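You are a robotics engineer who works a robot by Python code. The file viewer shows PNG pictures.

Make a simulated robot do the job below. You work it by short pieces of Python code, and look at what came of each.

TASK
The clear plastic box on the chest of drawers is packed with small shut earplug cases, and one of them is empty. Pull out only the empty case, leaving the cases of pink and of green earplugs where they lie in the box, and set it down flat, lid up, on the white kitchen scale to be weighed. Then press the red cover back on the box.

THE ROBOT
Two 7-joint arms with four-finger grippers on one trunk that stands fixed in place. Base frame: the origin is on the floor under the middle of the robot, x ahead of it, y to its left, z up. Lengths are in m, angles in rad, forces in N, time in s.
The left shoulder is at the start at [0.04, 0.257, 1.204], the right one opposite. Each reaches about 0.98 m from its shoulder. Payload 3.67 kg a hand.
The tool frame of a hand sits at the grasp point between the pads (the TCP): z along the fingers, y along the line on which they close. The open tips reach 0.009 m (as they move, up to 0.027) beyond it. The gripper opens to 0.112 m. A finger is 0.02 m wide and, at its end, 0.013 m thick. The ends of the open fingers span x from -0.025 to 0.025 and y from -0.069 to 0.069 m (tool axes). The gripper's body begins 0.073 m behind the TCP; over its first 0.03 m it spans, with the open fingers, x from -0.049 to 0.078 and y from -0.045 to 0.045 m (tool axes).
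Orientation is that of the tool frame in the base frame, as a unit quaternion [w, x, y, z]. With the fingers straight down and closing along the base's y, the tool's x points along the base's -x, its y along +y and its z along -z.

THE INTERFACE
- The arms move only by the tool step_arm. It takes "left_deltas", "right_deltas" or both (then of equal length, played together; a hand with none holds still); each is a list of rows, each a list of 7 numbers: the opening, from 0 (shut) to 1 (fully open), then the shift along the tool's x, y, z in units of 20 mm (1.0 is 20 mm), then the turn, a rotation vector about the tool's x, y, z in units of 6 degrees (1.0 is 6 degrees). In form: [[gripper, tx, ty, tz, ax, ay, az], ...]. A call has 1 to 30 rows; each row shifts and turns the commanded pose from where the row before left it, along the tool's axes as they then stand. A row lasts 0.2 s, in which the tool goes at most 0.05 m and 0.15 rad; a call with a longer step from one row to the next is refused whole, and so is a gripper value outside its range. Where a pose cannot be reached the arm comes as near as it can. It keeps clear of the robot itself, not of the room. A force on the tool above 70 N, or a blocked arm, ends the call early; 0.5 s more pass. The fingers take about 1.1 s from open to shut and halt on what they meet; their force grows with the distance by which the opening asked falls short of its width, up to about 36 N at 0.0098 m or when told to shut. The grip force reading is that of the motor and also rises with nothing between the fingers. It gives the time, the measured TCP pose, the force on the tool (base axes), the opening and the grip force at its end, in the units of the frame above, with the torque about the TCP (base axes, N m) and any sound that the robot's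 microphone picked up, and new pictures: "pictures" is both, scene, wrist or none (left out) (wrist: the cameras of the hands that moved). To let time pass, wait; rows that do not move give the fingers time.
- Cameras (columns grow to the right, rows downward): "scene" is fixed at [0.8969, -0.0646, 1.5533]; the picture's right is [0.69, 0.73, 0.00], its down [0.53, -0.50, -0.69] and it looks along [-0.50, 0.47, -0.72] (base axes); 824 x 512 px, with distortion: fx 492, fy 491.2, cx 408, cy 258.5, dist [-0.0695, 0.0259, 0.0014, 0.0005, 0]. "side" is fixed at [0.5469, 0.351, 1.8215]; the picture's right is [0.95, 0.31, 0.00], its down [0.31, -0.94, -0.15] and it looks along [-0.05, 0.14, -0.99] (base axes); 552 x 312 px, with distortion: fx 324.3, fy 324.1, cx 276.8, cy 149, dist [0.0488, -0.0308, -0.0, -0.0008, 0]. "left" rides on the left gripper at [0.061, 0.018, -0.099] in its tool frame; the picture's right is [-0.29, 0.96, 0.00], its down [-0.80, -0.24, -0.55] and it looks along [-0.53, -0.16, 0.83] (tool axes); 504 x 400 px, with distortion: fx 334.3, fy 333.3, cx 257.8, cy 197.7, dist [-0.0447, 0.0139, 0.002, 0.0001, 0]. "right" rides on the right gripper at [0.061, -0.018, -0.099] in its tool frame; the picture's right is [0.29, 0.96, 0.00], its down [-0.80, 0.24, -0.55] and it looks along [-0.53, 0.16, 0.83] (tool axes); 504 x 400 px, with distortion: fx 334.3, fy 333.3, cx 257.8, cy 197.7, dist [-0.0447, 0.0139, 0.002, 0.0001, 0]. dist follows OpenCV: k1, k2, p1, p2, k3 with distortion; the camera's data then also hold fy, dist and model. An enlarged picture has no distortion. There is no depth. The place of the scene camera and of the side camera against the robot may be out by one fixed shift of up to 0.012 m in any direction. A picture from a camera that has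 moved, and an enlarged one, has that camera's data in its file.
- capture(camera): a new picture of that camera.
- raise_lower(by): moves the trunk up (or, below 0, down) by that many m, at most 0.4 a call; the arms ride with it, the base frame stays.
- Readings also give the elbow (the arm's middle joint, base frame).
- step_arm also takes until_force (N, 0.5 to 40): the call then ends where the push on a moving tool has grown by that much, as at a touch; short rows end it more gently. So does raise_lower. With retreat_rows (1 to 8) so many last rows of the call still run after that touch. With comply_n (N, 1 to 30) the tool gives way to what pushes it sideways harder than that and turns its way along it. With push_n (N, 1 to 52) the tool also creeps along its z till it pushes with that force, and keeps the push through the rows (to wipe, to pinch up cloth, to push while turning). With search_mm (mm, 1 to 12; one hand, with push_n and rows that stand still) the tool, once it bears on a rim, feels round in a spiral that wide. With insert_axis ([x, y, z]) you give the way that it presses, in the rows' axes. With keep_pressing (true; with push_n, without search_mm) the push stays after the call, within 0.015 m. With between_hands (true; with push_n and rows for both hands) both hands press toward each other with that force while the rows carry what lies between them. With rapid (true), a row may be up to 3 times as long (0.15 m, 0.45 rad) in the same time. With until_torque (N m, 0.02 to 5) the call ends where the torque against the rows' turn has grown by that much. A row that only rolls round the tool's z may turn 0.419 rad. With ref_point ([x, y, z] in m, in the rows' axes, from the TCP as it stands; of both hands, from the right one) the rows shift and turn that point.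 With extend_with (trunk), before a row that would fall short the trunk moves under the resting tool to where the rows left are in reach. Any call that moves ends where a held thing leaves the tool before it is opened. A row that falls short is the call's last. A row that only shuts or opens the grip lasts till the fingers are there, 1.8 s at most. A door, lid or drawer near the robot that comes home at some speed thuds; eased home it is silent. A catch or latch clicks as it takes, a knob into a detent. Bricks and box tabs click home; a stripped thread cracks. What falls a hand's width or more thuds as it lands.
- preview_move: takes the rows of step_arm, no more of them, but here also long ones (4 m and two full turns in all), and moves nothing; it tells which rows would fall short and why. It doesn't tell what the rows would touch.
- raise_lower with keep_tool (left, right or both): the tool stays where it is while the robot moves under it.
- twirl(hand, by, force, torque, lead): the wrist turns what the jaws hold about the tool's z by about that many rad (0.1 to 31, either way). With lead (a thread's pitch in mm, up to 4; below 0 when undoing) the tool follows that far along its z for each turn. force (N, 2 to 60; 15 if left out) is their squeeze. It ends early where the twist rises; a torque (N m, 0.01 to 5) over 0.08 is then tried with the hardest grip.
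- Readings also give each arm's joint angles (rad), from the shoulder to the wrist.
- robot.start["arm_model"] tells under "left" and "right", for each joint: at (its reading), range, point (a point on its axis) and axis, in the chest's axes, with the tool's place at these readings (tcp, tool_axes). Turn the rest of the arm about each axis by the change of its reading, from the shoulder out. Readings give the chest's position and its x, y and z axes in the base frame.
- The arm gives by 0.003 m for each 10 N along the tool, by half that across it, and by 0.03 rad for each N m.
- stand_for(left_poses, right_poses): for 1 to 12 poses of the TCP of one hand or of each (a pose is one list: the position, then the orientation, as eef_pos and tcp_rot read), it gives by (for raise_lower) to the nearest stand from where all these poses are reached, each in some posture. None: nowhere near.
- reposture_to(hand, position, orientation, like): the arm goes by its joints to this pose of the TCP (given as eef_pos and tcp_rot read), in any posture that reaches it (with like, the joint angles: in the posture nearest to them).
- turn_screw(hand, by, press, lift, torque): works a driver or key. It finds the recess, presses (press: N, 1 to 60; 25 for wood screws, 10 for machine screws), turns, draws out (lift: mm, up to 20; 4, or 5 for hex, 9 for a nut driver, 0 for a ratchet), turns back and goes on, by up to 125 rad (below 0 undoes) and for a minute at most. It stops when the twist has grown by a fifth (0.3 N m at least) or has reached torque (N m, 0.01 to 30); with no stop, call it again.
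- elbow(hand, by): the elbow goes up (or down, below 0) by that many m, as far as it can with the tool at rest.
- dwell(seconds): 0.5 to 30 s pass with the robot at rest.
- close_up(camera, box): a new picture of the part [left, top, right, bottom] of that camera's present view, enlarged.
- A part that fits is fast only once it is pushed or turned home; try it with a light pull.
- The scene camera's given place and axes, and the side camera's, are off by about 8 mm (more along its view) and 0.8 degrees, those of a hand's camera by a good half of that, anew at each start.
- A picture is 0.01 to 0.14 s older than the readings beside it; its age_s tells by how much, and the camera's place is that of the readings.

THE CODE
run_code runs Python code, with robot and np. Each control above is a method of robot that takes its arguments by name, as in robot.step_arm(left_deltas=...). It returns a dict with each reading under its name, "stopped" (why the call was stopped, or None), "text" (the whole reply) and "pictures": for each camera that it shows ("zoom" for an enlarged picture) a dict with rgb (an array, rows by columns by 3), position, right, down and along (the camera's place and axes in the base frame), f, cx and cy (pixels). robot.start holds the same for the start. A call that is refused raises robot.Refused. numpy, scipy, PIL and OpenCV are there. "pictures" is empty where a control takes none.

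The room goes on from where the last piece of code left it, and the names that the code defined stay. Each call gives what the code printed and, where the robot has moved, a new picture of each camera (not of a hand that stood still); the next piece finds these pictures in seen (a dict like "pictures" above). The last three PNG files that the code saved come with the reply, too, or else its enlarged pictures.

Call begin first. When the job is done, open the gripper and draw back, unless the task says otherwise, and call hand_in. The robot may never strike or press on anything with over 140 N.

Request:
begin()

```text
The code runs in /workdir/runs/start0.
clock: 0.0
left_eef_pos: [0.4211, 0.5629, 1.1007]
left_tcp_rot: [-0.001, 0.0, 1.0, 0.0]
left_wrist_force: [0.0, 0.5, 0.2]
left_torque: [0.01, 0.0, 0.0]
left_opening: 0.1121
left_grip_force: 0.0
left_joint angles: [0.524, 1.881, -0.421, 1.873, 1.862, -1.606, 0.166]
left_elbow: [0.016, 0.5943, 1.3015]
right_eef_pos: [0.4301, 0.0245, 1.1104]
right_tcp_rot: [-0.002, 0.0, 1.0, -0.001]
right_wrist_force: [-0.3, -0.5, 0.5]
right_torque: [0.01, -0.01, -0.01]
right_opening: 0.1119
right_grip_force: 0.1
right_joint angles: [1.796, 0.424, -1.473, 1.897, -1.316, 1.681, -1.644]
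right_elbow: [0.3645, -0.3687, 1.2826]
trunk travel left (down, up): [-0.325, 0.189]
chest position: [0.0047, 0.0036, 1.2038]
chest axes: [[1.0, 0.0002, -0.0037], [-0.0002, 1.0, -0.0021], [0.0037, 0.0021, 1.0]]
at 0 s; pictures: scene, right, left, side
```

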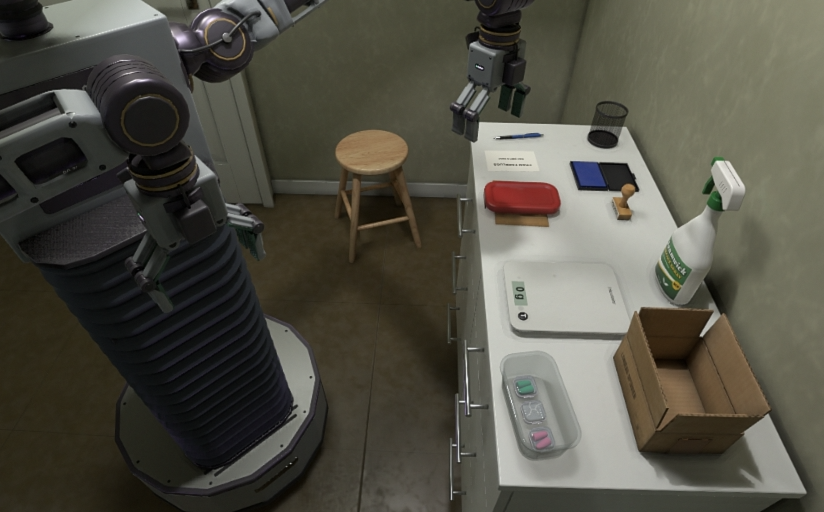

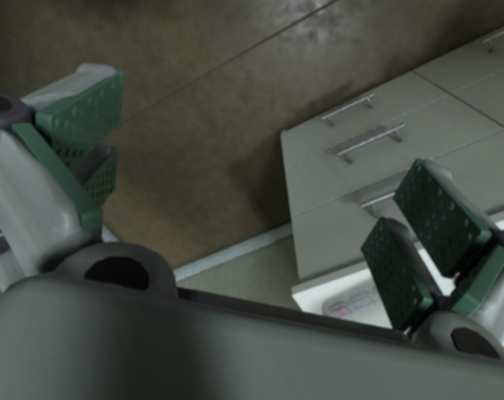

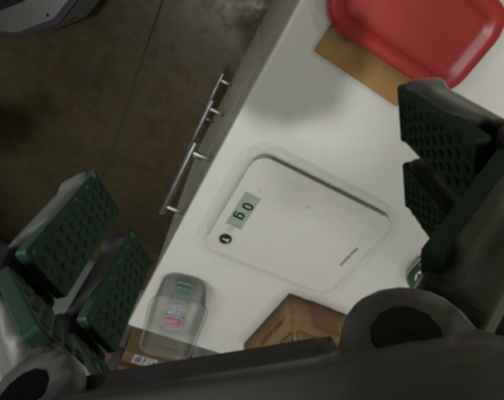

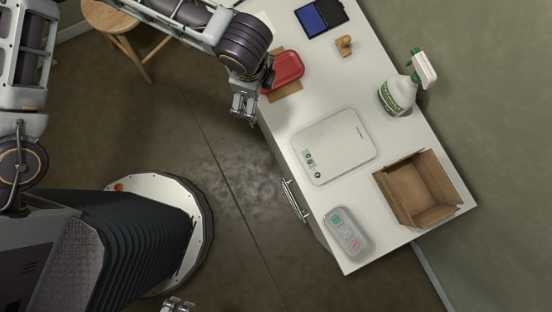

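```python
import numpy as np, cv2
from PIL import Image
print(robot.start.keys())
for k,v in robot.start['pictures'].items():
    print(k, {a:(b if a!='rgb' else b.shape) for a,b in v.items()})
print(robot.start['arm_model'])
r=robot.close_up(camera='scene', box=[480,335,620,475])
Image.fromarray(r['pictures']['zoom']['rgb']).save('a.png'); z1=r['pictures']['zoom']
print({a:(b if a!='rgb' else b.shape) for a,b in z1.items()})
r=robot.close_up(camera='side', box=[305,190,395,280])
Image.fromarray(r['pictures']['zoom']['rgb']).save('b.png'); z2=r['pictures']['zoom']
print({a:(b if a!='rgb' else b.shape) for a,b in z2.items()})
r=robot.close_up(camera='scene', box=[460,140,600,250])
Image.fromarray(r['pictures']['zoom']['rgb']).save('c.png'); z3=r['pictures']['zoom']
print({a:(b if a!='rgb' else b.shape) for a,b in z3.items()})
```

```text
dict_keys(['stopped', 'text', 'clock', 'left_eef_pos', 'left_tcp_rot', 'left_wrist_force', 'left_torque', 'left_opening', 'left_grip_force', 'left_joint angles', 'left_elbow', 'right_eef_pos', 'right_tcp_rot', 'right_wrist_force', 'right_torque', 'right_opening', 'right_grip_force', 'right_joint angles', 'right_elbow', 'trunk travel left (down, up)', 'chest position', 'chest axes', 'pictures', 'arm_model'])
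scene {'position': array([ 0.8969, -0.0646,  1.5533]), 'right': array([0.685 , 0.7285, 0.    ]), 'down': array([ 0.5268, -0.4953, -0.6907]), 'along': array([-0.5032,  0.4732, -0.7231]), 'f': 492.0, 'cx': 408.0, 'cy': 258.5, 'fy': 491.2, 'dist': array([-0.0695,  0.0259,  0.0014,  0.0005,  0.    ]), 'model': 'radial', 'age_s': 0.106, 'rgb': (512, 824, 3)}
right {'position': array([0.3696, 0.0055, 1.2109]), 'right': array([-0.2884,  0.9575, -0.001 ]), 'down': array([0.7969, 0.2406, 0.5541]), 'along': array([ 0.5308,  0.159 , -0.8325]), 'f': 334.3, 'cx': 257.8, 'cy': 197.7, 'fy': 333.3, 'dist': array([-0.0447,  0.0139,  0.002 ,  0.0001,  0.    ]), 'model': 'radial', 'age_s': 0.033, 'rgb': (400, 504, 3)}
left {'position': array([0.3612, 0.5813, 1.1996]), 'right': array([ 0.2878,  0.9577, -0.0013]), 'down': array([ 0.7986, -0.2392,  0.5522]), 'along': array([ 0.5286, -0.1599, -0.8336]), 'f': 334.3, 'cx': 257.8, 'cy': 197.7, 'fy': 333.3, 'dist': array([-0.0447,  0.0139,  0.002 ,  0.0001,  0.    ]), 'model': 'radial', 'age_s': 0.021, 'rgb': (400, 504, 3)}
side {'position': array([0.5469, 0.351 , 1.8215]), 'right': array([0.95  , 0.3122, 0.    ]), 'down': array([ 0.3088, -0.9398, -0.1464]), 'along': array([-0.0457,  0.1391, -0.9892]), 'f': 324.3, 'cx': 276.8, 'cy': 149.0, 'fy': 324.1, 'dist': array([ 0.0488, -0.0308, -0.    , -0.0008,  0.    ]), 'model': 'radial', 'age_s': 0.069, 'rgb': (312, 552, 3)}
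{'left': {'at': [0.52395, 1.88112, -0.4201, 1.87274, 1.86192, -1.605, 0.16528], 'range': [[-1.15192, 2.96706], [-0.40143, 2.56563], [-2.56563, 2.56563], [0.03491, 2.51327], [-2.86234, 2.86234], [-2.00713, 2.00713], [-3.00197, 3.00197]], 'point': [[0.0356, 0.1785, 0.0014], [0.0356, 0.254, 0.0016], [0.0194, 0.3543, 0.0296], [0.0134, 0.5925, 0.099], [0.1442, 0.602, 0.1135], [0.4119, 0.5574, 0.1243], [0.4123, 0.5576, 0.0693]], 'axis': [[0.0, -1.0, -0.0021], [0.864, -0.0011, 0.5034], [0.1537, -0.9517, -0.2658], [0.0852, 0.2808, -0.956], [-0.9856, 0.1644, -0.0396], [-0.1643, -0.9864, -0.0042], [-0.006, -0.0032, 1.0]], 'slides': [False, False, False, False, False, False, False], 'tcp': [0.4132, 0.5581, -0.0972], 'tool_axes': [[-1.0, -0.0002, -0.006], [-0.0002, 1.0, 0.0032], [0.006, 0.0032, -1.0]]}, 'right': {'at': [1.79647, 0.42324, -1.47323, 1.89665, -1.31598, 1.6811, -1.6441], 'range': [[-1.15192, 2.96706], [-0.40143, 2.56563], [-2.56563, 2.56563], [0.03491, 2.51327], [-2.86234, 2.86234], [-2.00713, 2.00713], [-3.00197, 3.00197]], 'point': [[0.0356, -0.1836, 0.0007], [0.0356, -0.2591, 0.0005], [0.1292, -0.3025, 0.0223], [0.3598, -0.3743, 0.0792], [0.4001, -0.2508, 0.102], [0.4197, 0.0184, 0.1329], [0.42, 0.0186, 0.0779]], 'axis': [[0.0, -1.0, -0.0021], [0.2273, 0.0021, -0.9738], [0.8879, -0.4112, 0.2064], [-0.2652, -0.0909, 0.9599], [0.0719, 0.9909, 0.1137], [-0.9973, 0.0731, -0.0061], [0.0064, 0.0032, -1.0]], 'slides': [False, False, False, False, False, False, False], 'tcp': [0.4211, 0.0191, -0.0886], 'tool_axes': [[-1.0, -0.0002, -0.0064], [-0.0002, 1.0, 0.0032], [0.0064, 0.0032, -1.0]]}}
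{'position': array([ 0.8969, -0.0646,  1.5533]), 'right': array([0.685 , 0.7285, 0.    ]), 'down': array([ 0.5268, -0.4953, -0.6907]), 'along': array([-0.5032,  0.4732, -0.7231]), 'f': 1738.4, 'cx': -98.4, 'cy': -271.5, 'age_s': 0.106, 'rgb': (511, 824, 3)}
{'position': array([0.5469, 0.351 , 1.8215]), 'right': array([0.95  , 0.3122, 0.    ]), 'down': array([ 0.3088, -0.9398, -0.1464]), 'along': array([-0.0457,  0.1391, -0.9892]), 'f': 1141.6, 'cx': 19.6, 'cy': -143.8, 'age_s': 0.069, 'rgb': (315, 552, 3)}
{'position': array([ 0.8969, -0.0646,  1.5533]), 'right': array([0.685 , 0.7285, 0.    ]), 'down': array([ 0.5268, -0.4953, -0.6907]), 'along': array([-0.5032,  0.4732, -0.7231]), 'f': 2243.8, 'cx': -150.7, 'cy': 549.6, 'age_s': 0.106, 'rgb': (511, 824, 3)}
at 0 s; pictures: a.png, b.png, c.png
```

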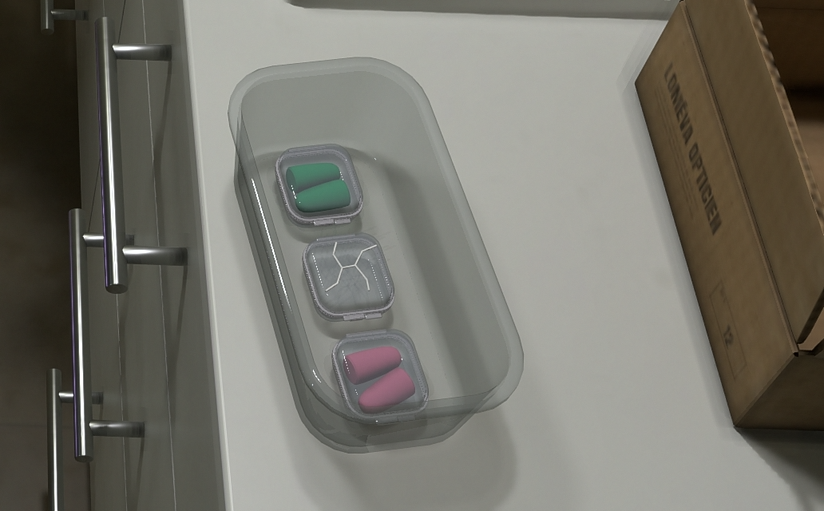

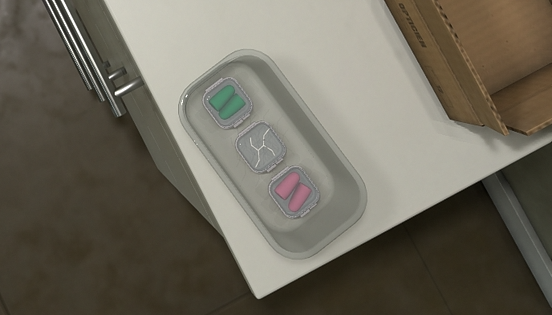

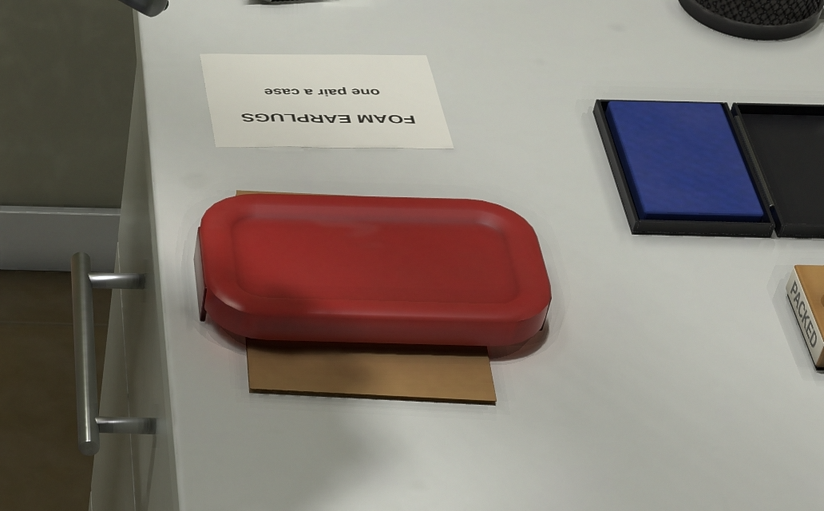

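```python
from scipy.spatial.transform import Rotation as Rot
np.set_printoptions(precision=4, suppress=True, linewidth=150)
def ray(c,u,v):
    if 'dist' in c and c['dist'] is not None:
        K=np.array([[c['f'],0,c['cx']],[0,c.get('fy',c['f']),c['cy']],[0,0,1]])
        p=cv2.undistortPoints(np.array([[[u,v]]],float),K,np.array(c['dist'],float))[0,0]
    else:
        p=np.array([(u-c['cx'])/c['f'],(v-c['cy'])/c.get('fy',c['f'])])
    d=np.array(c['along'])+p[0]*np.array(c['right'])+p[1]*np.array(c['down'])
    return np.array(c['position']),d/np.linalg.norm(d)
def onz(c,u,v,z):
    o,d=ray(c,u,v); return o+d*(z-o[2])/d[2]
def tri(*obs):
    A=np.zeros((3,3));b=np.zeros(3);rs=[]
    for c,u,v in obs:
        o,d=ray(c,u,v);M=np.eye(3)-np.outer(d,d);A+=M;b+=M@o;rs.append((o,M))
    p=np.linalg.solve(A,b)
    return p,[round(float(np.linalg.norm(M@(p-o))),4) for o,M in rs]
def proj(c,P):
    P=np.atleast_2d(P)-np.array(c['position'])
    x=P@np.array(c['right']);y=P@np.array(c['down']);z=P@np.array(c['along'])
    x=x/z;y=y/z
    if 'dist' in c and c['dist'] is not None:
        k1,k2,p1,p2,k3=c['dist'];r2=x*x+y*y;s=1+k1*r2+k2*r2**2+k3*r2**3
        x,y=x*s+2*p1*x*y+p2*(r2+2*x*x),y*s+p1*(r2+2*y*y)+2*p2*x*y
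    return np.stack([c['f']*x+c['cx'],c.get('fy',c['f'])*y+c['cy']],1)
print('empty',tri((z1,349,266),(z2,261,148)))
print('green',tri((z1,318,186),(z2,227,102)))
print('pink',tri((z1,380,379),(z2,293,191)))
S=robot.start['pictures']
print('corner',tri((S['scene'],499,486),(z2,257,298)))
print('corner2',tri((S['scene'],806,493),(S['side'],478,205)))
print('scale button',tri((S['scene'],523,316),(S['side'],317.5,174.5),(S['left'],225,238)))
def zoom(cam,box,name=None):
    r=robot.close_up(camera=cam, box=list(box)); z=r['pictures']['zoom']
    if name: Image.fromarray(z['rgb']).save(name)
    return z
z4=zoom('side',[235,30,325,110],'a.png')
z5=zoom('left',[300,0,504,130],'b.png')
z6=zoom('scene',[480,240,650,350],'c.png')
```

```text
empty (array([0.7713, 0.3186, 0.844 ]), [0.0018, 0.0018])
green (array([0.7358, 0.3458, 0.8332]), [0.002, 0.002])
pink (array([0.8093, 0.2928, 0.8328]), [0.0017, 0.0017])
corner (array([0.8072, 0.1987, 0.8208]), [0.0008, 0.0008])
corner2 (array([1.1304, 0.5195, 0.8143]), [0.001, 0.001])
scale button (array([0.6442, 0.4522, 0.8398]), [0.0048, 0.0019, 0.0046])
at 0 s; pictures: a.png, b.png, c.png
```

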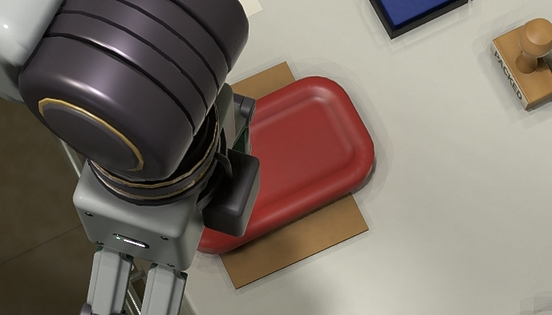

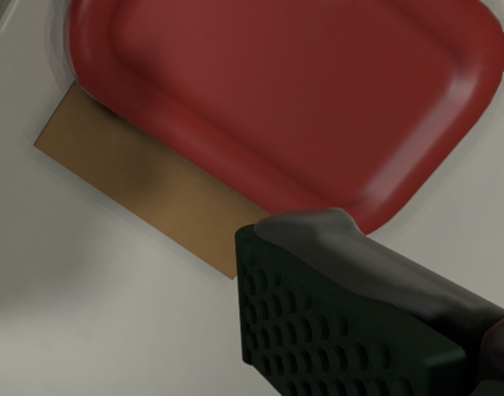

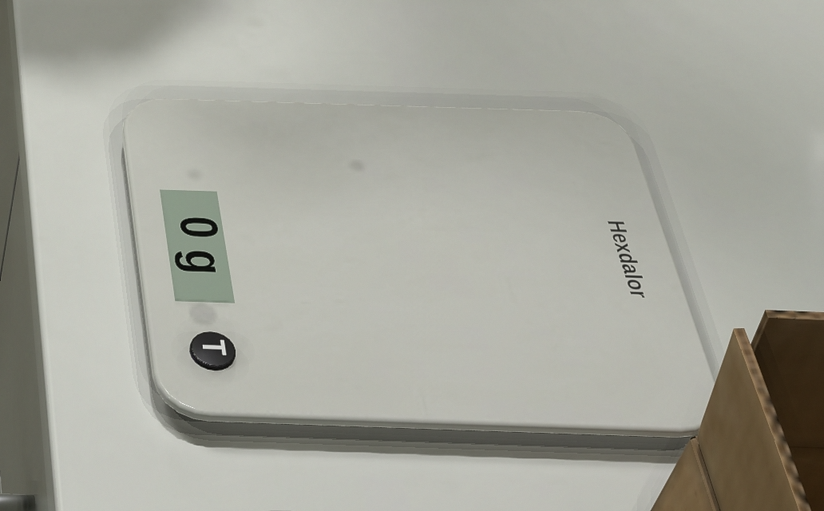

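```python
def q2R(q): return Rot.from_quat([q[1],q[2],q[3],q[0]]).as_matrix()
def R2q(R):
    q=Rot.from_matrix(R).as_quat(); return [float(q[3]),float(q[0]),float(q[1]),float(q[2])]
R0=np.array([[-1,0,0],[0,1,0],[0,0,-1.]])
def Rdown(yaw,tilt=0,roll=0):
    # yaw about base z (deg); tilt about tool y; roll about tool x
    return Rot.from_euler('z',yaw,degrees=True).as_matrix()@R0@Rot.from_euler('y',tilt,degrees=True).as_matrix()@Rot.from_euler('x',roll,degrees=True).as_matrix()
last=robot.start
def pose(h='left',r=None):
    r=r or last
    return np.array(r[h+'_eef_pos'],float),q2R(r[h+'_tcp_rot'])
def mkrows(p0,Ra,p1,Rb,g,step=0.03,astep=0.12,nmin=1):
    rv=Rot.from_matrix(Ra.T@Rb).as_rotvec()
    n=int(max(nmin,np.ceil(np.linalg.norm(p1-p0)/step),np.ceil(np.linalg.norm(rv)/astep)))
    rows=[];R=Ra.copy();dR=Rot.from_rotvec(rv/n).as_matrix()
    for i in range(n):
        t=R.T@((p1-p0)/n)
        rows.append([float(g)]+list(map(float,t/0.02))+list(map(float,rv/n/np.radians(6))))
        R=R@dR
    return rows
def show(r,h='left'):
    p,R=pose(h,r)
    yaw=np.degrees(np.arctan2(-R[1,0],-R[0,0]))
    print('t',r['clock'],'p',p,'yaw %.2f'%yaw,'z',R[:,2],'F',r[h+'_wrist_force'],'T',r[h+'_torque'],'open',r[h+'_opening'],'grip',r[h+'_grip_force'],'stop',r['stopped'])
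    for l in r['text'].split('\n'):
        if not any(l.startswith(s) for s in ('left_','right_','clock','chest','trunk travel')): print('   ',l)
def goto(p1,Rb,g,h='left',step=0.03,astep=0.12,nmin=1,tail=0,**kw):
    global last
    p0,Ra=pose(h)
    rows=mkrows(p0,Ra,np.array(p1,float),Rb,g,step,astep,nmin)+[[float(g),0,0,0,0,0,0]]*tail
    for i in range(0,len(rows),30):
        last=robot.step_arm(**{h+'_deltas':rows[i:i+30]},**kw)
        if last['stopped']: break
    show(last,h)
    return last
def prev(p1,Rb,g=1,h='left'):
    p0,Ra=pose(h)
    rows=mkrows(p0,Ra,np.array(p1,float),Rb,g,0.05,0.15)
    print(robot.preview_move(**{h+'_deltas':rows})['text'])
for nm,(u,v) in dict(a=(203,318),b=(545,330),c=(240,194),d=(490,199),e=(250,338),f=(500,345)).items(): print(nm,onz(z3,u,v,0.835))
print('card',tri((z3,249,389),(z4,237,287),(z5,35,146)),tri((z3,496,401),(z4,368,230),(z5,233,279)),tri((z3,237,191),(z3,237,191),(z4,225,80)))
print(robot.stand_for(left_poses=[[0.771,0.319,0.83]+R2q(Rdown(-36)),[0.771,0.319,0.96]+R2q(Rdown(-36))])['text'])
prev([0.771,0.319,0.96],Rdown(-36))
prev([0.771,0.319,0.83],Rdown(-36))
```

```text
a [0.4014 0.6398 0.835 ]
b [0.5217 0.7546 0.835 ]
c [0.3498 0.7297 0.835 ]
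d [0.4416 0.8212 0.835 ]
e [0.4269 0.645  0.835 ]
f [0.5132 0.7293 0.835 ]
card (array([0.4391, 0.6234, 0.8247]), [0.0054, 0.0043, 0.0039]) (array([0.5251, 0.7029, 0.823 ]), [0.0061, 0.0049, 0.0037]) (array([0.3432, 0.7666, 0.8156]), [0.0177, 0.0177, 0.0354])
by: None
every row is in reach
every row is in reach
at 0 s; pictures: scene, side
```

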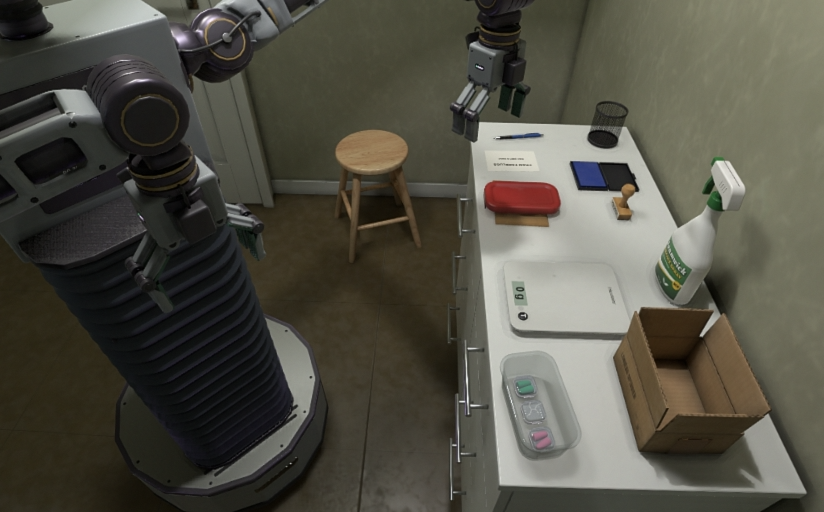

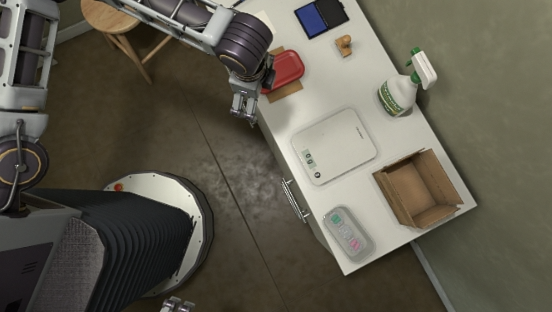

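```python
prev([0.42,0.69,0.98],Rdown(44))
r=goto([0.42,0.69,0.98],Rdown(44),1,tail=2)
print(r['left_joint angles'],r['left_elbow'],r['chest position'])
```

```text
every row is in reach
t 2.8 p [0.4177 0.6894 0.9824] yaw 44.05 z [-0.0015  0.0037 -1.    ] F [0.8, 0.2, 0.0] T [-0.01, -0.04, 0.04] open 0.1121 grip 0.0 stop None
    left joints allow a turn about the tool's z of: [3.491, -2.443]
[0.442, 1.85, -0.672, 1.606, 1.815, -1.351, 0.628] [0.0295, 0.6004, 1.2913] [0.0046, 0.0038, 1.2038]
at 3 s; pictures: scene, left, side
```

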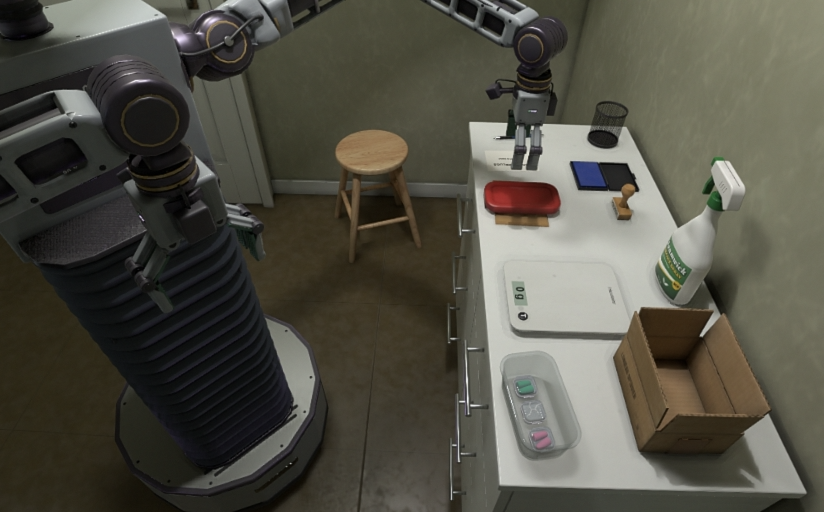

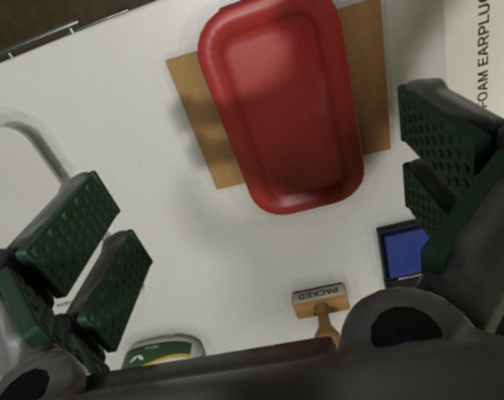

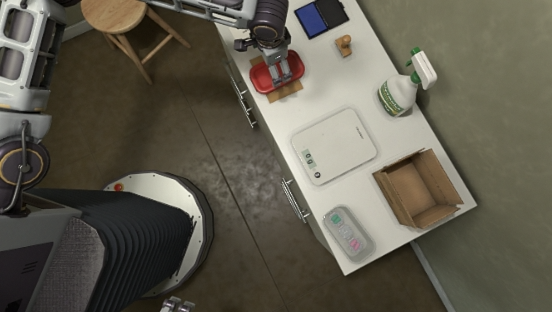

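```python
views=[]
def snap(name=None,h='left'):
    r=robot.capture(camera=h); c=dict(r['pictures'][h]); c['tcp'],c['R']=pose(h)
    views.append(c)
    if name: Image.fromarray(c['rgb']).resize((1008,800),Image.BICUBIC).save(name)
    print('view',len(views)-1,c['position'],'cam in tool',c['R'].T@(c['position']-c['tcp']))
    return c
snap()
goto([0.40,0.68,0.97],Rdown(44,-15),1,tail=2); snap('a.png')
goto([0.45,0.73,0.96],Rdown(115,-15),1,tail=2); snap('b.png')
goto([0.44,0.72,0.96],Rdown(-40,-15),1,tail=2); snap('c.png')
```

```text
view 0 [0.3619 0.6593 1.0815] cam in tool [ 0.0609  0.0175 -0.0991]
t 4.2 p [0.4023 0.6796 0.966 ] yaw 44.12 z [ 0.1882  0.1746 -0.9665] F [-0.3, -0.1, 0.4] T [0.01, 0.03, 0.01] open 0.1121 grip 0.1 stop None
    left joints allow a turn about the tool's z of: [3.665, -2.269]
view 1 [0.3301 0.6337 1.0489] cam in tool [ 0.0597  0.0167 -0.1017]
t 7.5 p [0.4508 0.7301 0.9624] yaw 114.97 z [-0.106   0.2323 -0.9669] F [0.2, 0.3, 0.2] T [0.04, -0.01, 0.0] open 0.1121 grip 0.1 stop None
    left joints allow a turn about the tool's z of: [4.887, -1.222]
view 2 [0.4716 0.6459 1.0422] cam in tool [ 0.0619  0.0165 -0.0989]
t 13.1 p [0.4379 0.7201 0.9589] yaw -39.84 z [ 0.1963 -0.1682 -0.966 ] F [0.8, -0.4, 0.7] T [0.0, 0.0, -0.04] open 0.1121 grip 0.1 stop None
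    left joints allow a turn about the tool's z of: [1.92, -4.363]
view 3 [0.3855 0.7886 1.0409] cam in tool [ 0.0601  0.0187 -0.101 ]
at 13 s; pictures: scene, left, side, a.png, b.png, c.png
```

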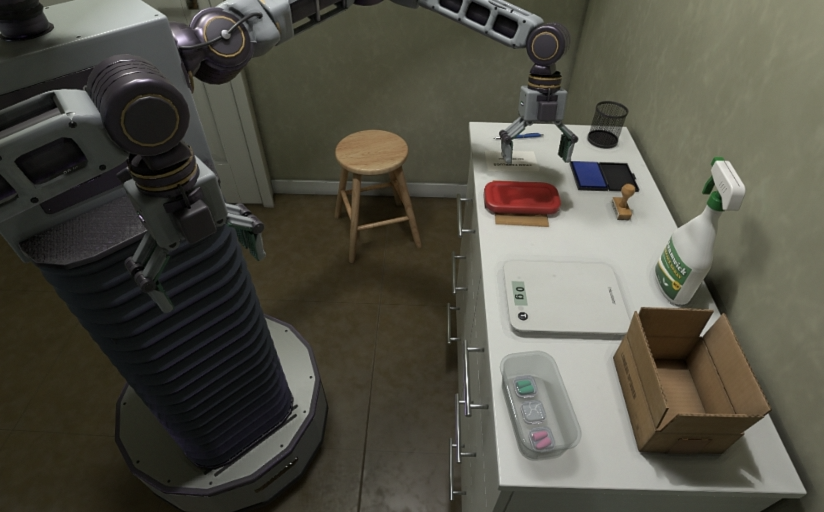

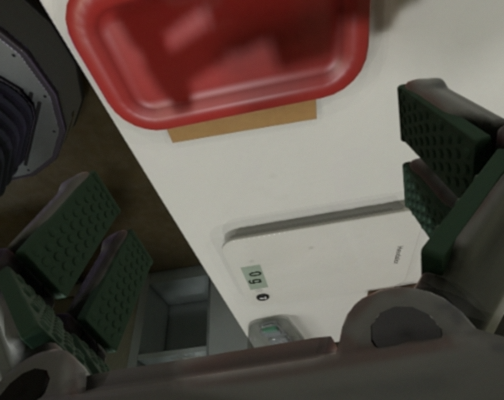

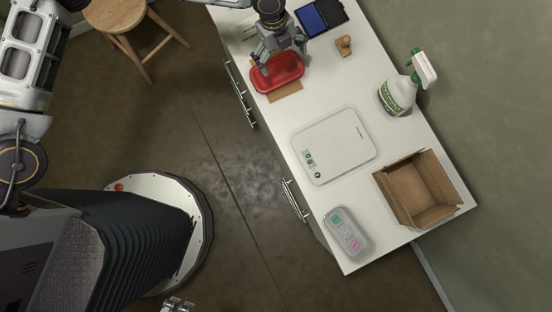

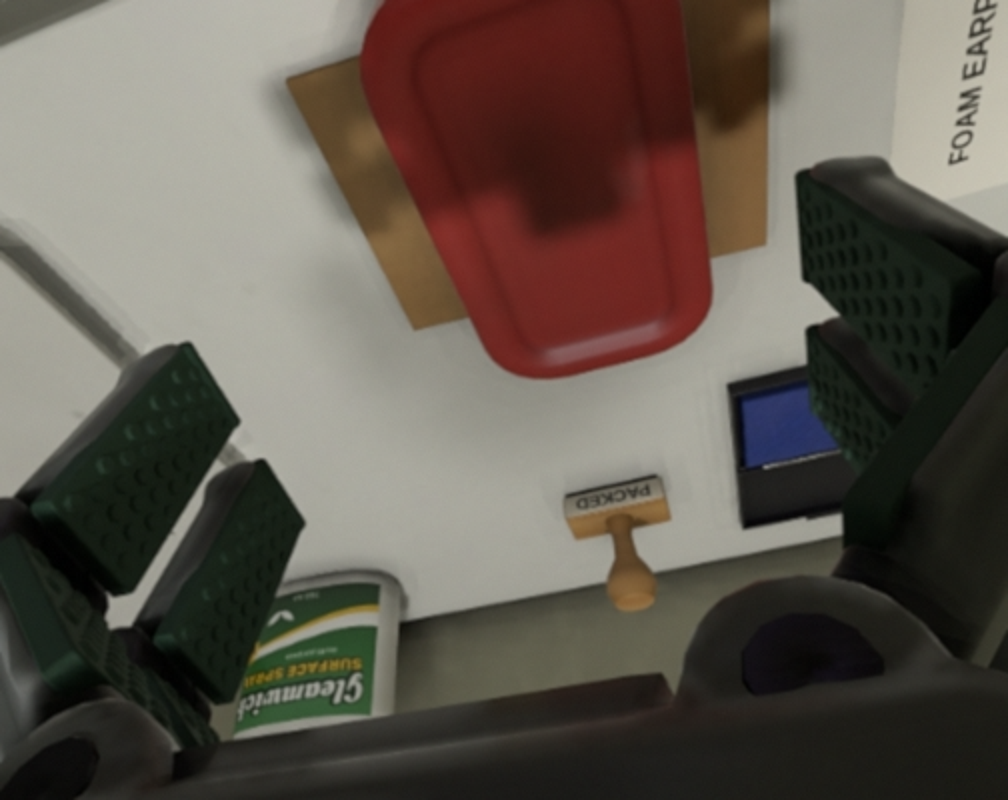

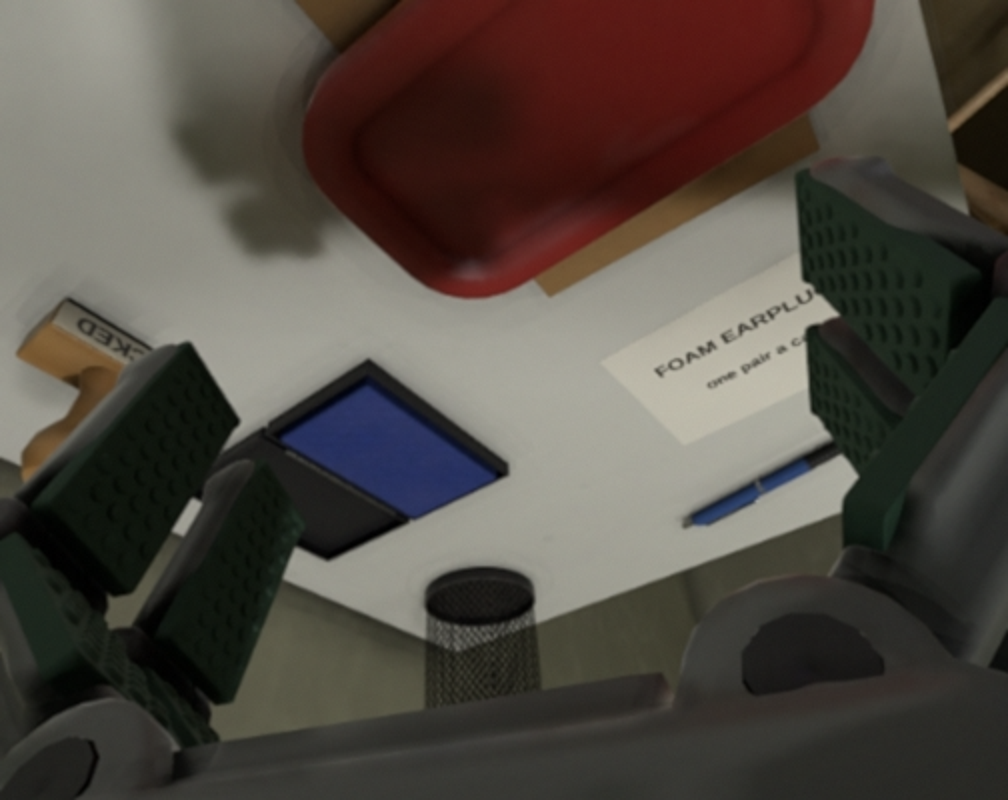

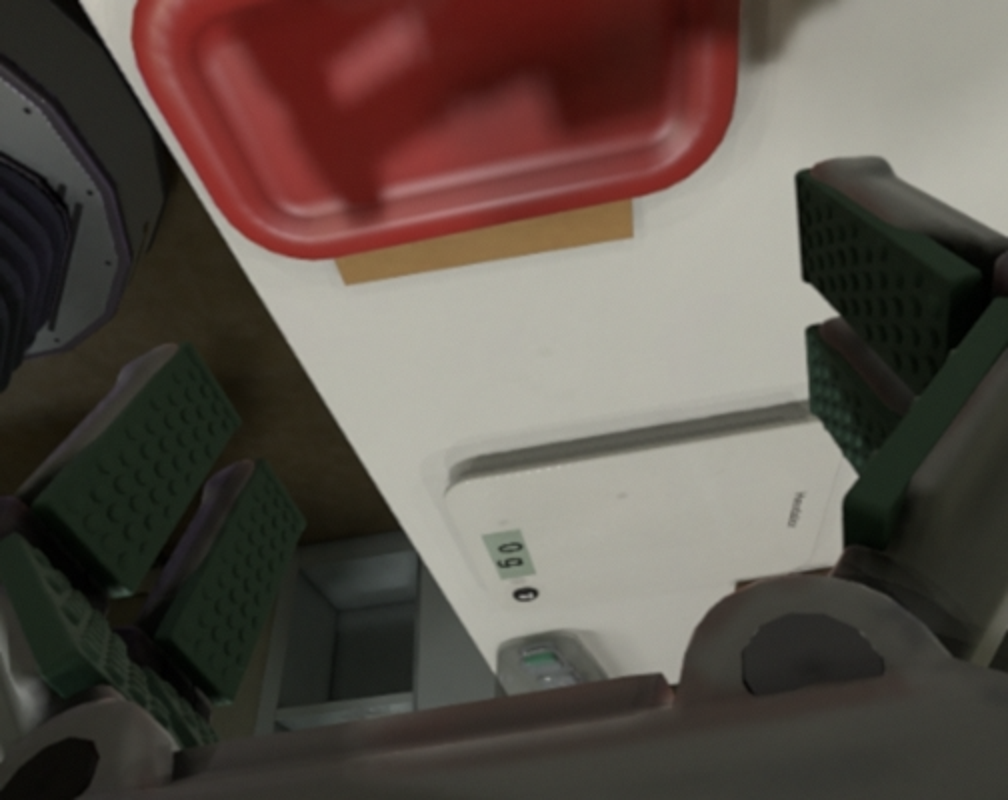

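```python
r=robot.capture(camera='left'); print(r.keys()); print(r['text']); print(r['pictures']['left']['position'])
for i in range(2):
    last=robot.dwell(seconds=0.5); show(last); print(robot.capture(camera='left')['pictures']['left']['position'])
def settle():
    global last
    last=robot.dwell(seconds=0.5)
goto([0.44,0.71,0.95],Rdown(-40,15),1,tail=2); settle(); show(last); snap('a.png')
goto([0.44,0.71,0.95],Rdown(115,15),1,tail=2); settle(); show(last); snap('b.png')
goto([0.44,0.71,0.95],Rdown(44,15),1,tail=2); settle(); show(last); snap('c.png')
```

```text
dict_keys(['stopped', 'text', 'taken', 'pictures'])
taken
[0.3855 0.7886 1.0409]
t 13.6 p [0.438  0.7201 0.9589] yaw -39.84 z [ 0.1963 -0.1682 -0.966 ] F [-1.0, -0.6, -0.6] T [-0.01, 0.01, -0.02] open 0.1121 grip 0.1 stop None
[0.3855 0.7886 1.0409]
t 14.1 p [0.438  0.7201 0.9589] yaw -39.84 z [ 0.1963 -0.1682 -0.966 ] F [-0.4, 0.3, 0.7] T [-0.01, 0.01, -0.03] open 0.1121 grip 0.1 stop None
[0.3855 0.7886 1.0409]
t 15.6 p [0.4401 0.7096 0.9519] yaw -39.69 z [-0.1945  0.1737 -0.9654] F [0.1, 0.3, 0.9] T [0.03, -0.03, -0.02] open 0.1121 grip 0.0 stop None
    left joints allow a turn about the tool's z of: [2.094, -3.665]
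t 16.1 p [0.4411 0.7087 0.9523] yaw -39.80 z [-0.1943  0.1738 -0.9654] F [-0.7, -0.8, 0.4] T [0.01, 0.0, 0.01] open 0.1121 grip 0.1 stop None
view 4 [0.4277 0.7445 1.0636] cam in tool [ 0.0611  0.0198 -0.0986]
t 21.2 p [0.4387 0.7109 0.9483] yaw 115.12 z [ 0.1042 -0.2425 -0.9645] F [0.1, -1.2, -0.4] T [-0.01, 0.02, 0.01] open 0.1121 grip 0.1 stop None
    left joints allow a turn about the tool's z of: [4.538, -1.396]
t 21.7 p [0.4387 0.711  0.9486] yaw 115.02 z [ 0.1039 -0.2425 -0.9646] F [0.5, 0.4, 1.0] T [-0.01, -0.01, -0.04] open 0.1121 grip 0.0 stop None
view 5 [0.4387 0.673  1.061 ] cam in tool [ 0.0629  0.0169 -0.0992]
t 24.4 p [0.4425 0.7107 0.9511] yaw 44.11 z [-0.1893 -0.1771 -0.9658] F [-0.1, 0.1, -0.8] T [0.05, -0.02, 0.04] open 0.1121 grip 0.1 stop None
    left joints allow a turn about the tool's z of: [3.491, -2.443]
t 24.9 p [0.4425 0.7107 0.9511] yaw 44.20 z [-0.1883 -0.1791 -0.9657] F [0.6, 0.1, 0.6] T [0.03, 0.0, 0.0] open 0.1121 grip 0.2 stop None
view 6 [0.4053 0.7007 1.0632] cam in tool [ 0.0616  0.0191 -0.0995]
at 25 s; pictures: scene, left, side, a.png, b.png, c.png
```

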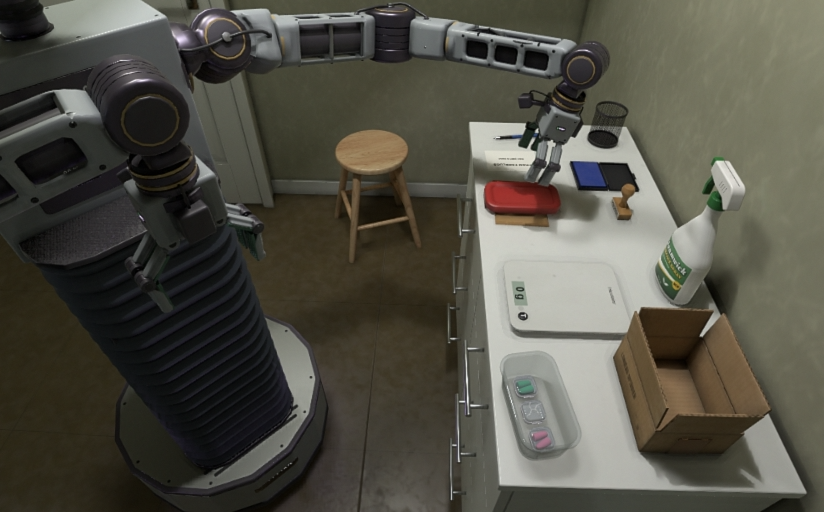

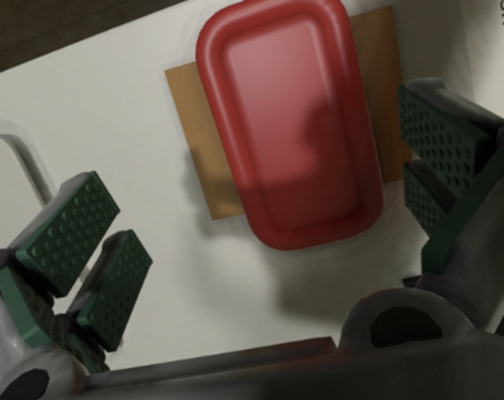

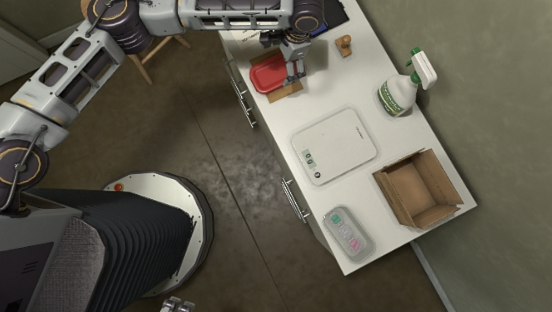

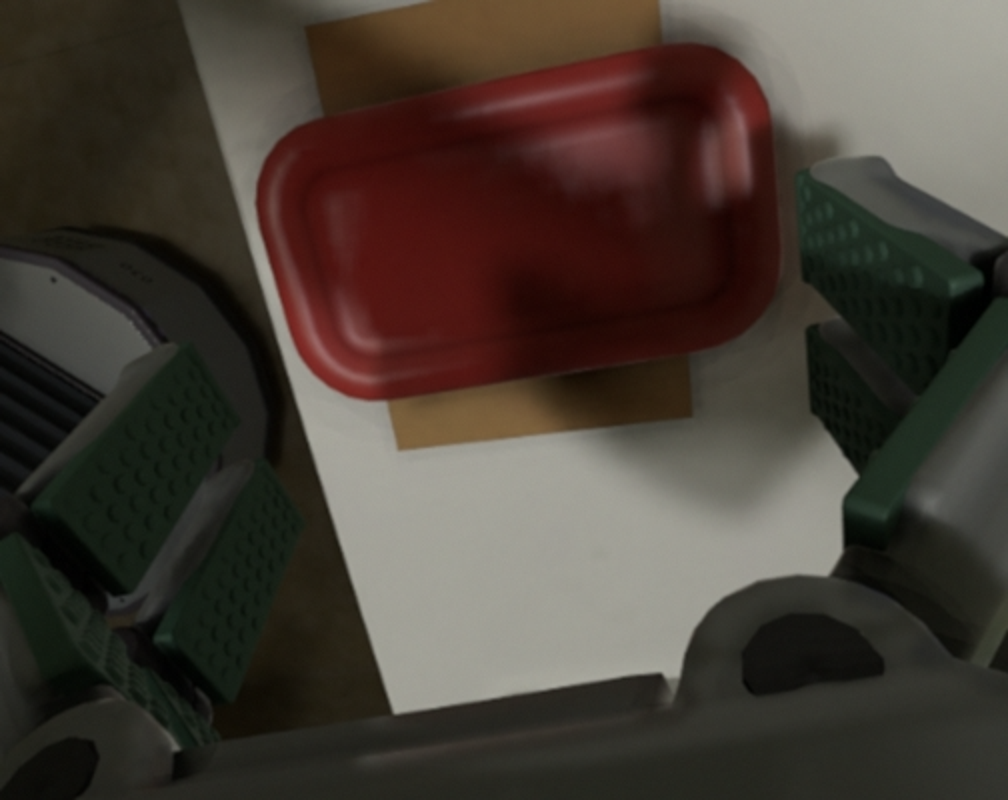

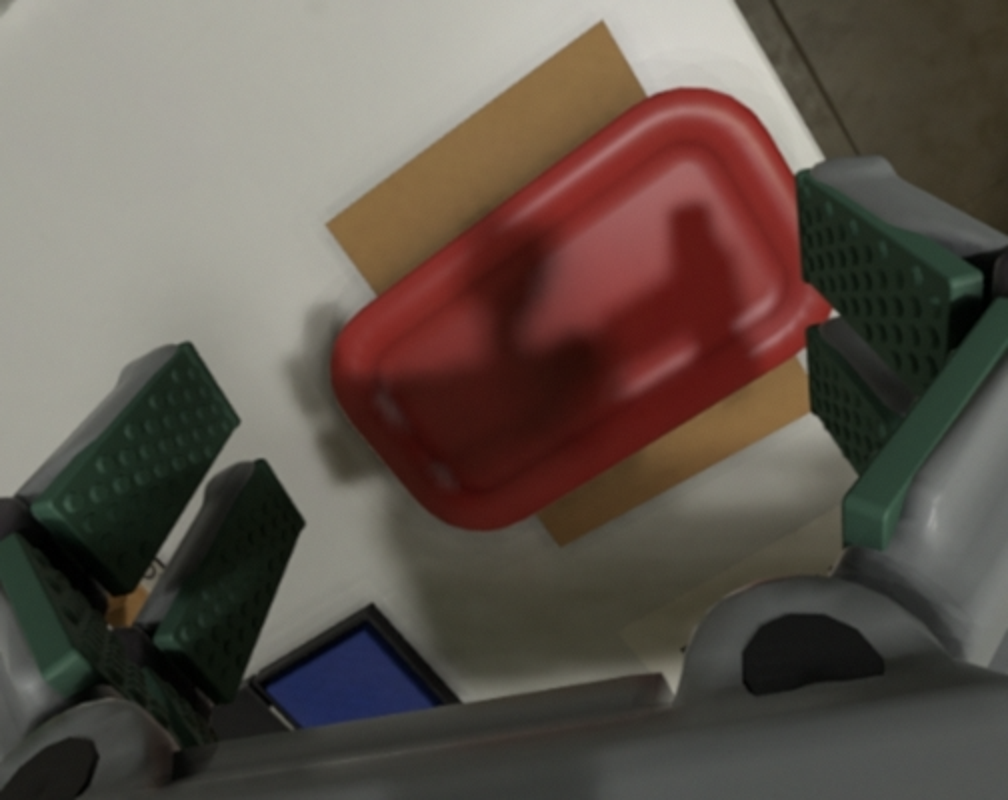

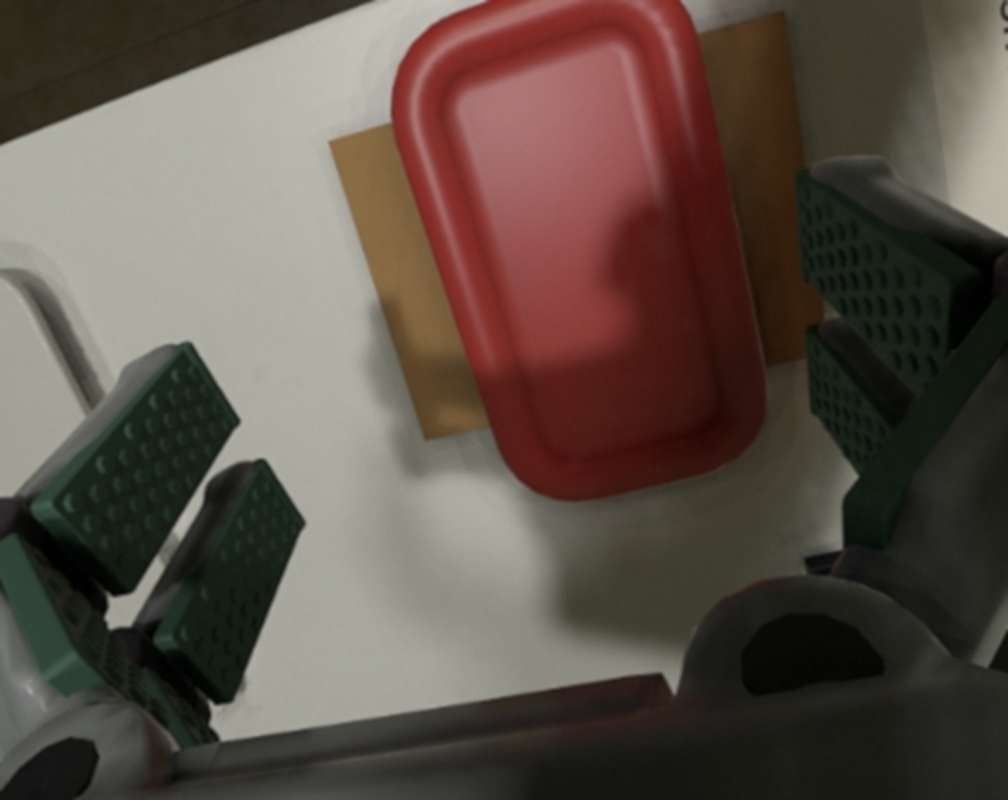

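```python
from scipy.optimize import least_squares
v7=dict(S['left']); v7['tcp'],v7['R']=pose('left',robot.start); views.append(v7)
def h2(U,V): return ((U+.5)/2-.5,(V+.5)/2-.5)
def refine(c,u,v,w=4):
    g=c['rgb'].astype(np.float32)[:,:,2].copy()
    p=np.array([[[u,v]]],np.float32)
    cv2.cornerSubPix(g,p,(w,w),(-1,-1),(3,50,0.01)); q=p[0,0]
    return (float(q[0]),float(q[1])) if np.hypot(q[0]-u,q[1]-v)<2 else (u,v)
raw={0:dict(A=(333,120),B=(434,378),D=(780,298)),
1:dict(A=(287,79),B=(415,330),D=(767,244),I=(727,384)),
2:dict(D=(551,297),C=(820,149),I=(369,360)),
3:dict(A=(346,285),B=(633,237),T=(525,594)),
4:dict(C=(306,27),A=(399,450),B=(692,416)),
5:dict(A=(603,20),B=(326,224),D=(562,546),I=(372,604)),
6:dict(A=(329,142),B=(425,440),C=(785,11)),
7:dict(A=(629,99),T=(451,477))}
obs=[]
for i,d in raw.items():
    for k,(U,V) in d.items():
        u,v=h2(U,V)
        if k in 'ABCD':
            u2,v2=refine(views[i],u,v); print(i,k,round(u2-u,2),round(v2-v,2),end=' | '); u,v=u2,v2
        obs.append((i,k,u,v))
def corr(c,x):
    M=np.stack([c['right'],c['down'],c['along']],1).astype(float)
    U_,_,Vt=np.linalg.svd(M);M=U_@Vt
    d=dict(c); d['position']=np.array(c['position'])+M@x[:3]
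    M2=M@Rot.from_rotvec(x[3:6]).as_matrix(); d['right'],d['down'],d['along']=M2.T
    return d
def ba(obs,verbose=True):
    names=sorted({o[1] for o in obs})
    P0=[tri(*[(views[i],u,v) for i,k,u,v in obs if k==n])[0] for n in names]
    def res(x):
        cs={i:corr(views[i],x) for i in {o[0] for o in obs}};P=dict(zip(names,x[6:].reshape(-1,3)))
        e=[proj(cs[i],P[k])[0]-(u,v) for i,k,u,v in obs]
        return np.concatenate(e+[x[:3]/0.004*0.7,x[3:6]/0.008*0.7])
    x0=np.concatenate([np.zeros(6)]+P0); s=least_squares(res,x0,x_scale=0.01)
    print('\nrms',np.sqrt(np.mean(res(x0)[:-6]**2)),np.sqrt(np.mean(s.fun[:-6]**2)),'x',s.x[:6])
    print('sd',np.sqrt(np.diag(np.linalg.inv(s.jac.T@s.jac)))[:9]*0.7)
    P=dict(zip(names,s.x[6:].reshape(-1,3)))
    for n in names: print(n,P[n])
    if verbose:
        for o,e in zip(obs,s.fun[:-6].reshape(-1,2)): print(o[:2],e.round(1),end=' ')
    return s.x[:6],P
X,P=ba(obs)
```

```text
0 A -1.37 0.44 | 0 B -0.2 0.15 | 0 D 0.42 -0.62 | 1 A -0.68 -0.72 | 1 B -0.43 0.16 | 1 D -0.85 0.4 | 2 D -0.82 -0.01 | 2 C -0.16 -0.65 | 3 A -0.29 0.01 | 3 B -0.2 0.01 | 4 C -0.97 -0.76 | 4 A -0.65 0.13 | 4 B -0.43 0.6 | 5 A -0.53 -0.25 | 5 B -0.65 0.02 | 5 D -0.97 0.48 | 6 A -0.56 -0.42 | 6 B -0.11 0.16 | 6 C -1.35 -0.83 | 7 A -1.09 0.96 | 
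rms 1.7755595764301386 0.4401504975648737 x [ 0.0014 -0.0014 -0.0058  0.0015 -0.0014  0.0024]
sd [0.0012 0.0011 0.0011 0.0041 0.0047 0.0028 0.0004 0.0005 0.0009]
A [0.4336 0.6211 0.8225]
B [0.5201 0.7007 0.8238]
C [0.3268 0.7379 0.8232]
D [0.4141 0.8164 0.8242]
I [0.4902 0.8611 0.8236]
T [0.639  0.4497 0.8405]
(0, 'A') [1.  0.8] (0, 'B') [0.6 0.7] (0, 'D') [-0.3  1. ] (1, 'A') [0.3 0.1] (1, 'B') [ 0.4 -0.6] (1, 'D') [ 0.2 -0.6] (1, 'I') [-0.1 -0. ] (2, 'D') [ 0.2 -0.2] (2, 'C') [ 0.6 -0.1] (2, 'I') [-0.  0.] (3, 'A') [-0.3 -0.5] (3, 'B') [-0.4 -0.2] (3, 'T') [0.2 0.1] (4, 'C') [ 0.  -0.5] (4, 'A') [ 0.  -0.1] (4, 'B') [0.2 0. ] (5, 'A') [ 0.3 -0.5] (5, 'B') [ 0.1 -0. ] (5, 'D') [0.1 0.1] (5, 'I') [0.1 0. ] (6, 'A') [-1.   0.2] (6, 'B') [-1.   0.2] (6, 'C') [-0.4  0.4] (7, 'A') [-0.8 -0.3] (7, 'T') [-0.1 -0.2]
at 25 s; pictures: none, as the robot has not moved
```

```python
print(tri((S['scene'],613,358),(S['side'],373,175)))
print(tri((z1,636,80),(S['side'],373,175)))
for z in (0.88,0.92,0.96): print(onz(S['side'],385,170,z),onz(S['side'],416,227,z),onz(S['scene'],638,311,z),onz(S['scene'],662,425,z))
goto([0.50,0.60,1.02],Rdown(10,0),1)
prev([0.76,0.327,0.98],Rdown(-36,0))
goto([0.76,0.327,0.98],Rdown(-36,0),1,tail=2); settle(); snap('a.png')
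print(last['left_joint angles'],last['left_elbow'],last['chest position'])
```

```text
(array([0.8066, 0.5072, 0.8243]), [0.001, 0.001])
(array([0.8058, 0.5067, 0.8282]), [0.0012, 0.0012])
[0.8201 0.5228 0.88  ] [0.9442 0.395  0.88  ] [0.7944 0.5811 0.88  ] [0.9253 0.4156 0.88  ]
[0.8085 0.5155 0.92  ] [0.9273 0.3931 0.92  ] [0.8004 0.5427 0.92  ] [0.9236 0.3871 0.92  ]
[0.7969 0.5082 0.96  ] [0.9105 0.3912 0.96  ] [0.8065 0.5044 0.96  ] [0.9219 0.3586 0.96  ]
t 26.6 p [0.4977 0.5982 1.0206] yaw 9.75 z [ 0.0055  0.0065 -1.    ] F [-0.6, 0.1, 0.9] T [-0.02, -0.03, -0.03] open 0.1121 grip 0.1 stop None
    left joints allow a turn about the tool's z of: [3.142, -2.793]
every row is in reach
t 29.9 p [0.7595 0.3296 0.9805] yaw -35.64 z [ 0.0013 -0.0025 -1.    ] F [0.3, -0.2, 0.4] T [0.02, 0.01, -0.01] open 0.1121 grip 0.0 stop None
    left joints allow a turn about the tool's z of: [2.618, -3.491]
view 8 [0.7233 0.3801 1.0801] cam in tool [ 0.0588  0.0198 -0.0998]
[1.299, 0.438, -0.862, 0.805, 0.974, -1.787, -0.414] [0.3632, 0.3825, 1.1386] [0.0056, 0.0008, 1.202]
at 30 s; pictures: scene, left, side, a.png
```

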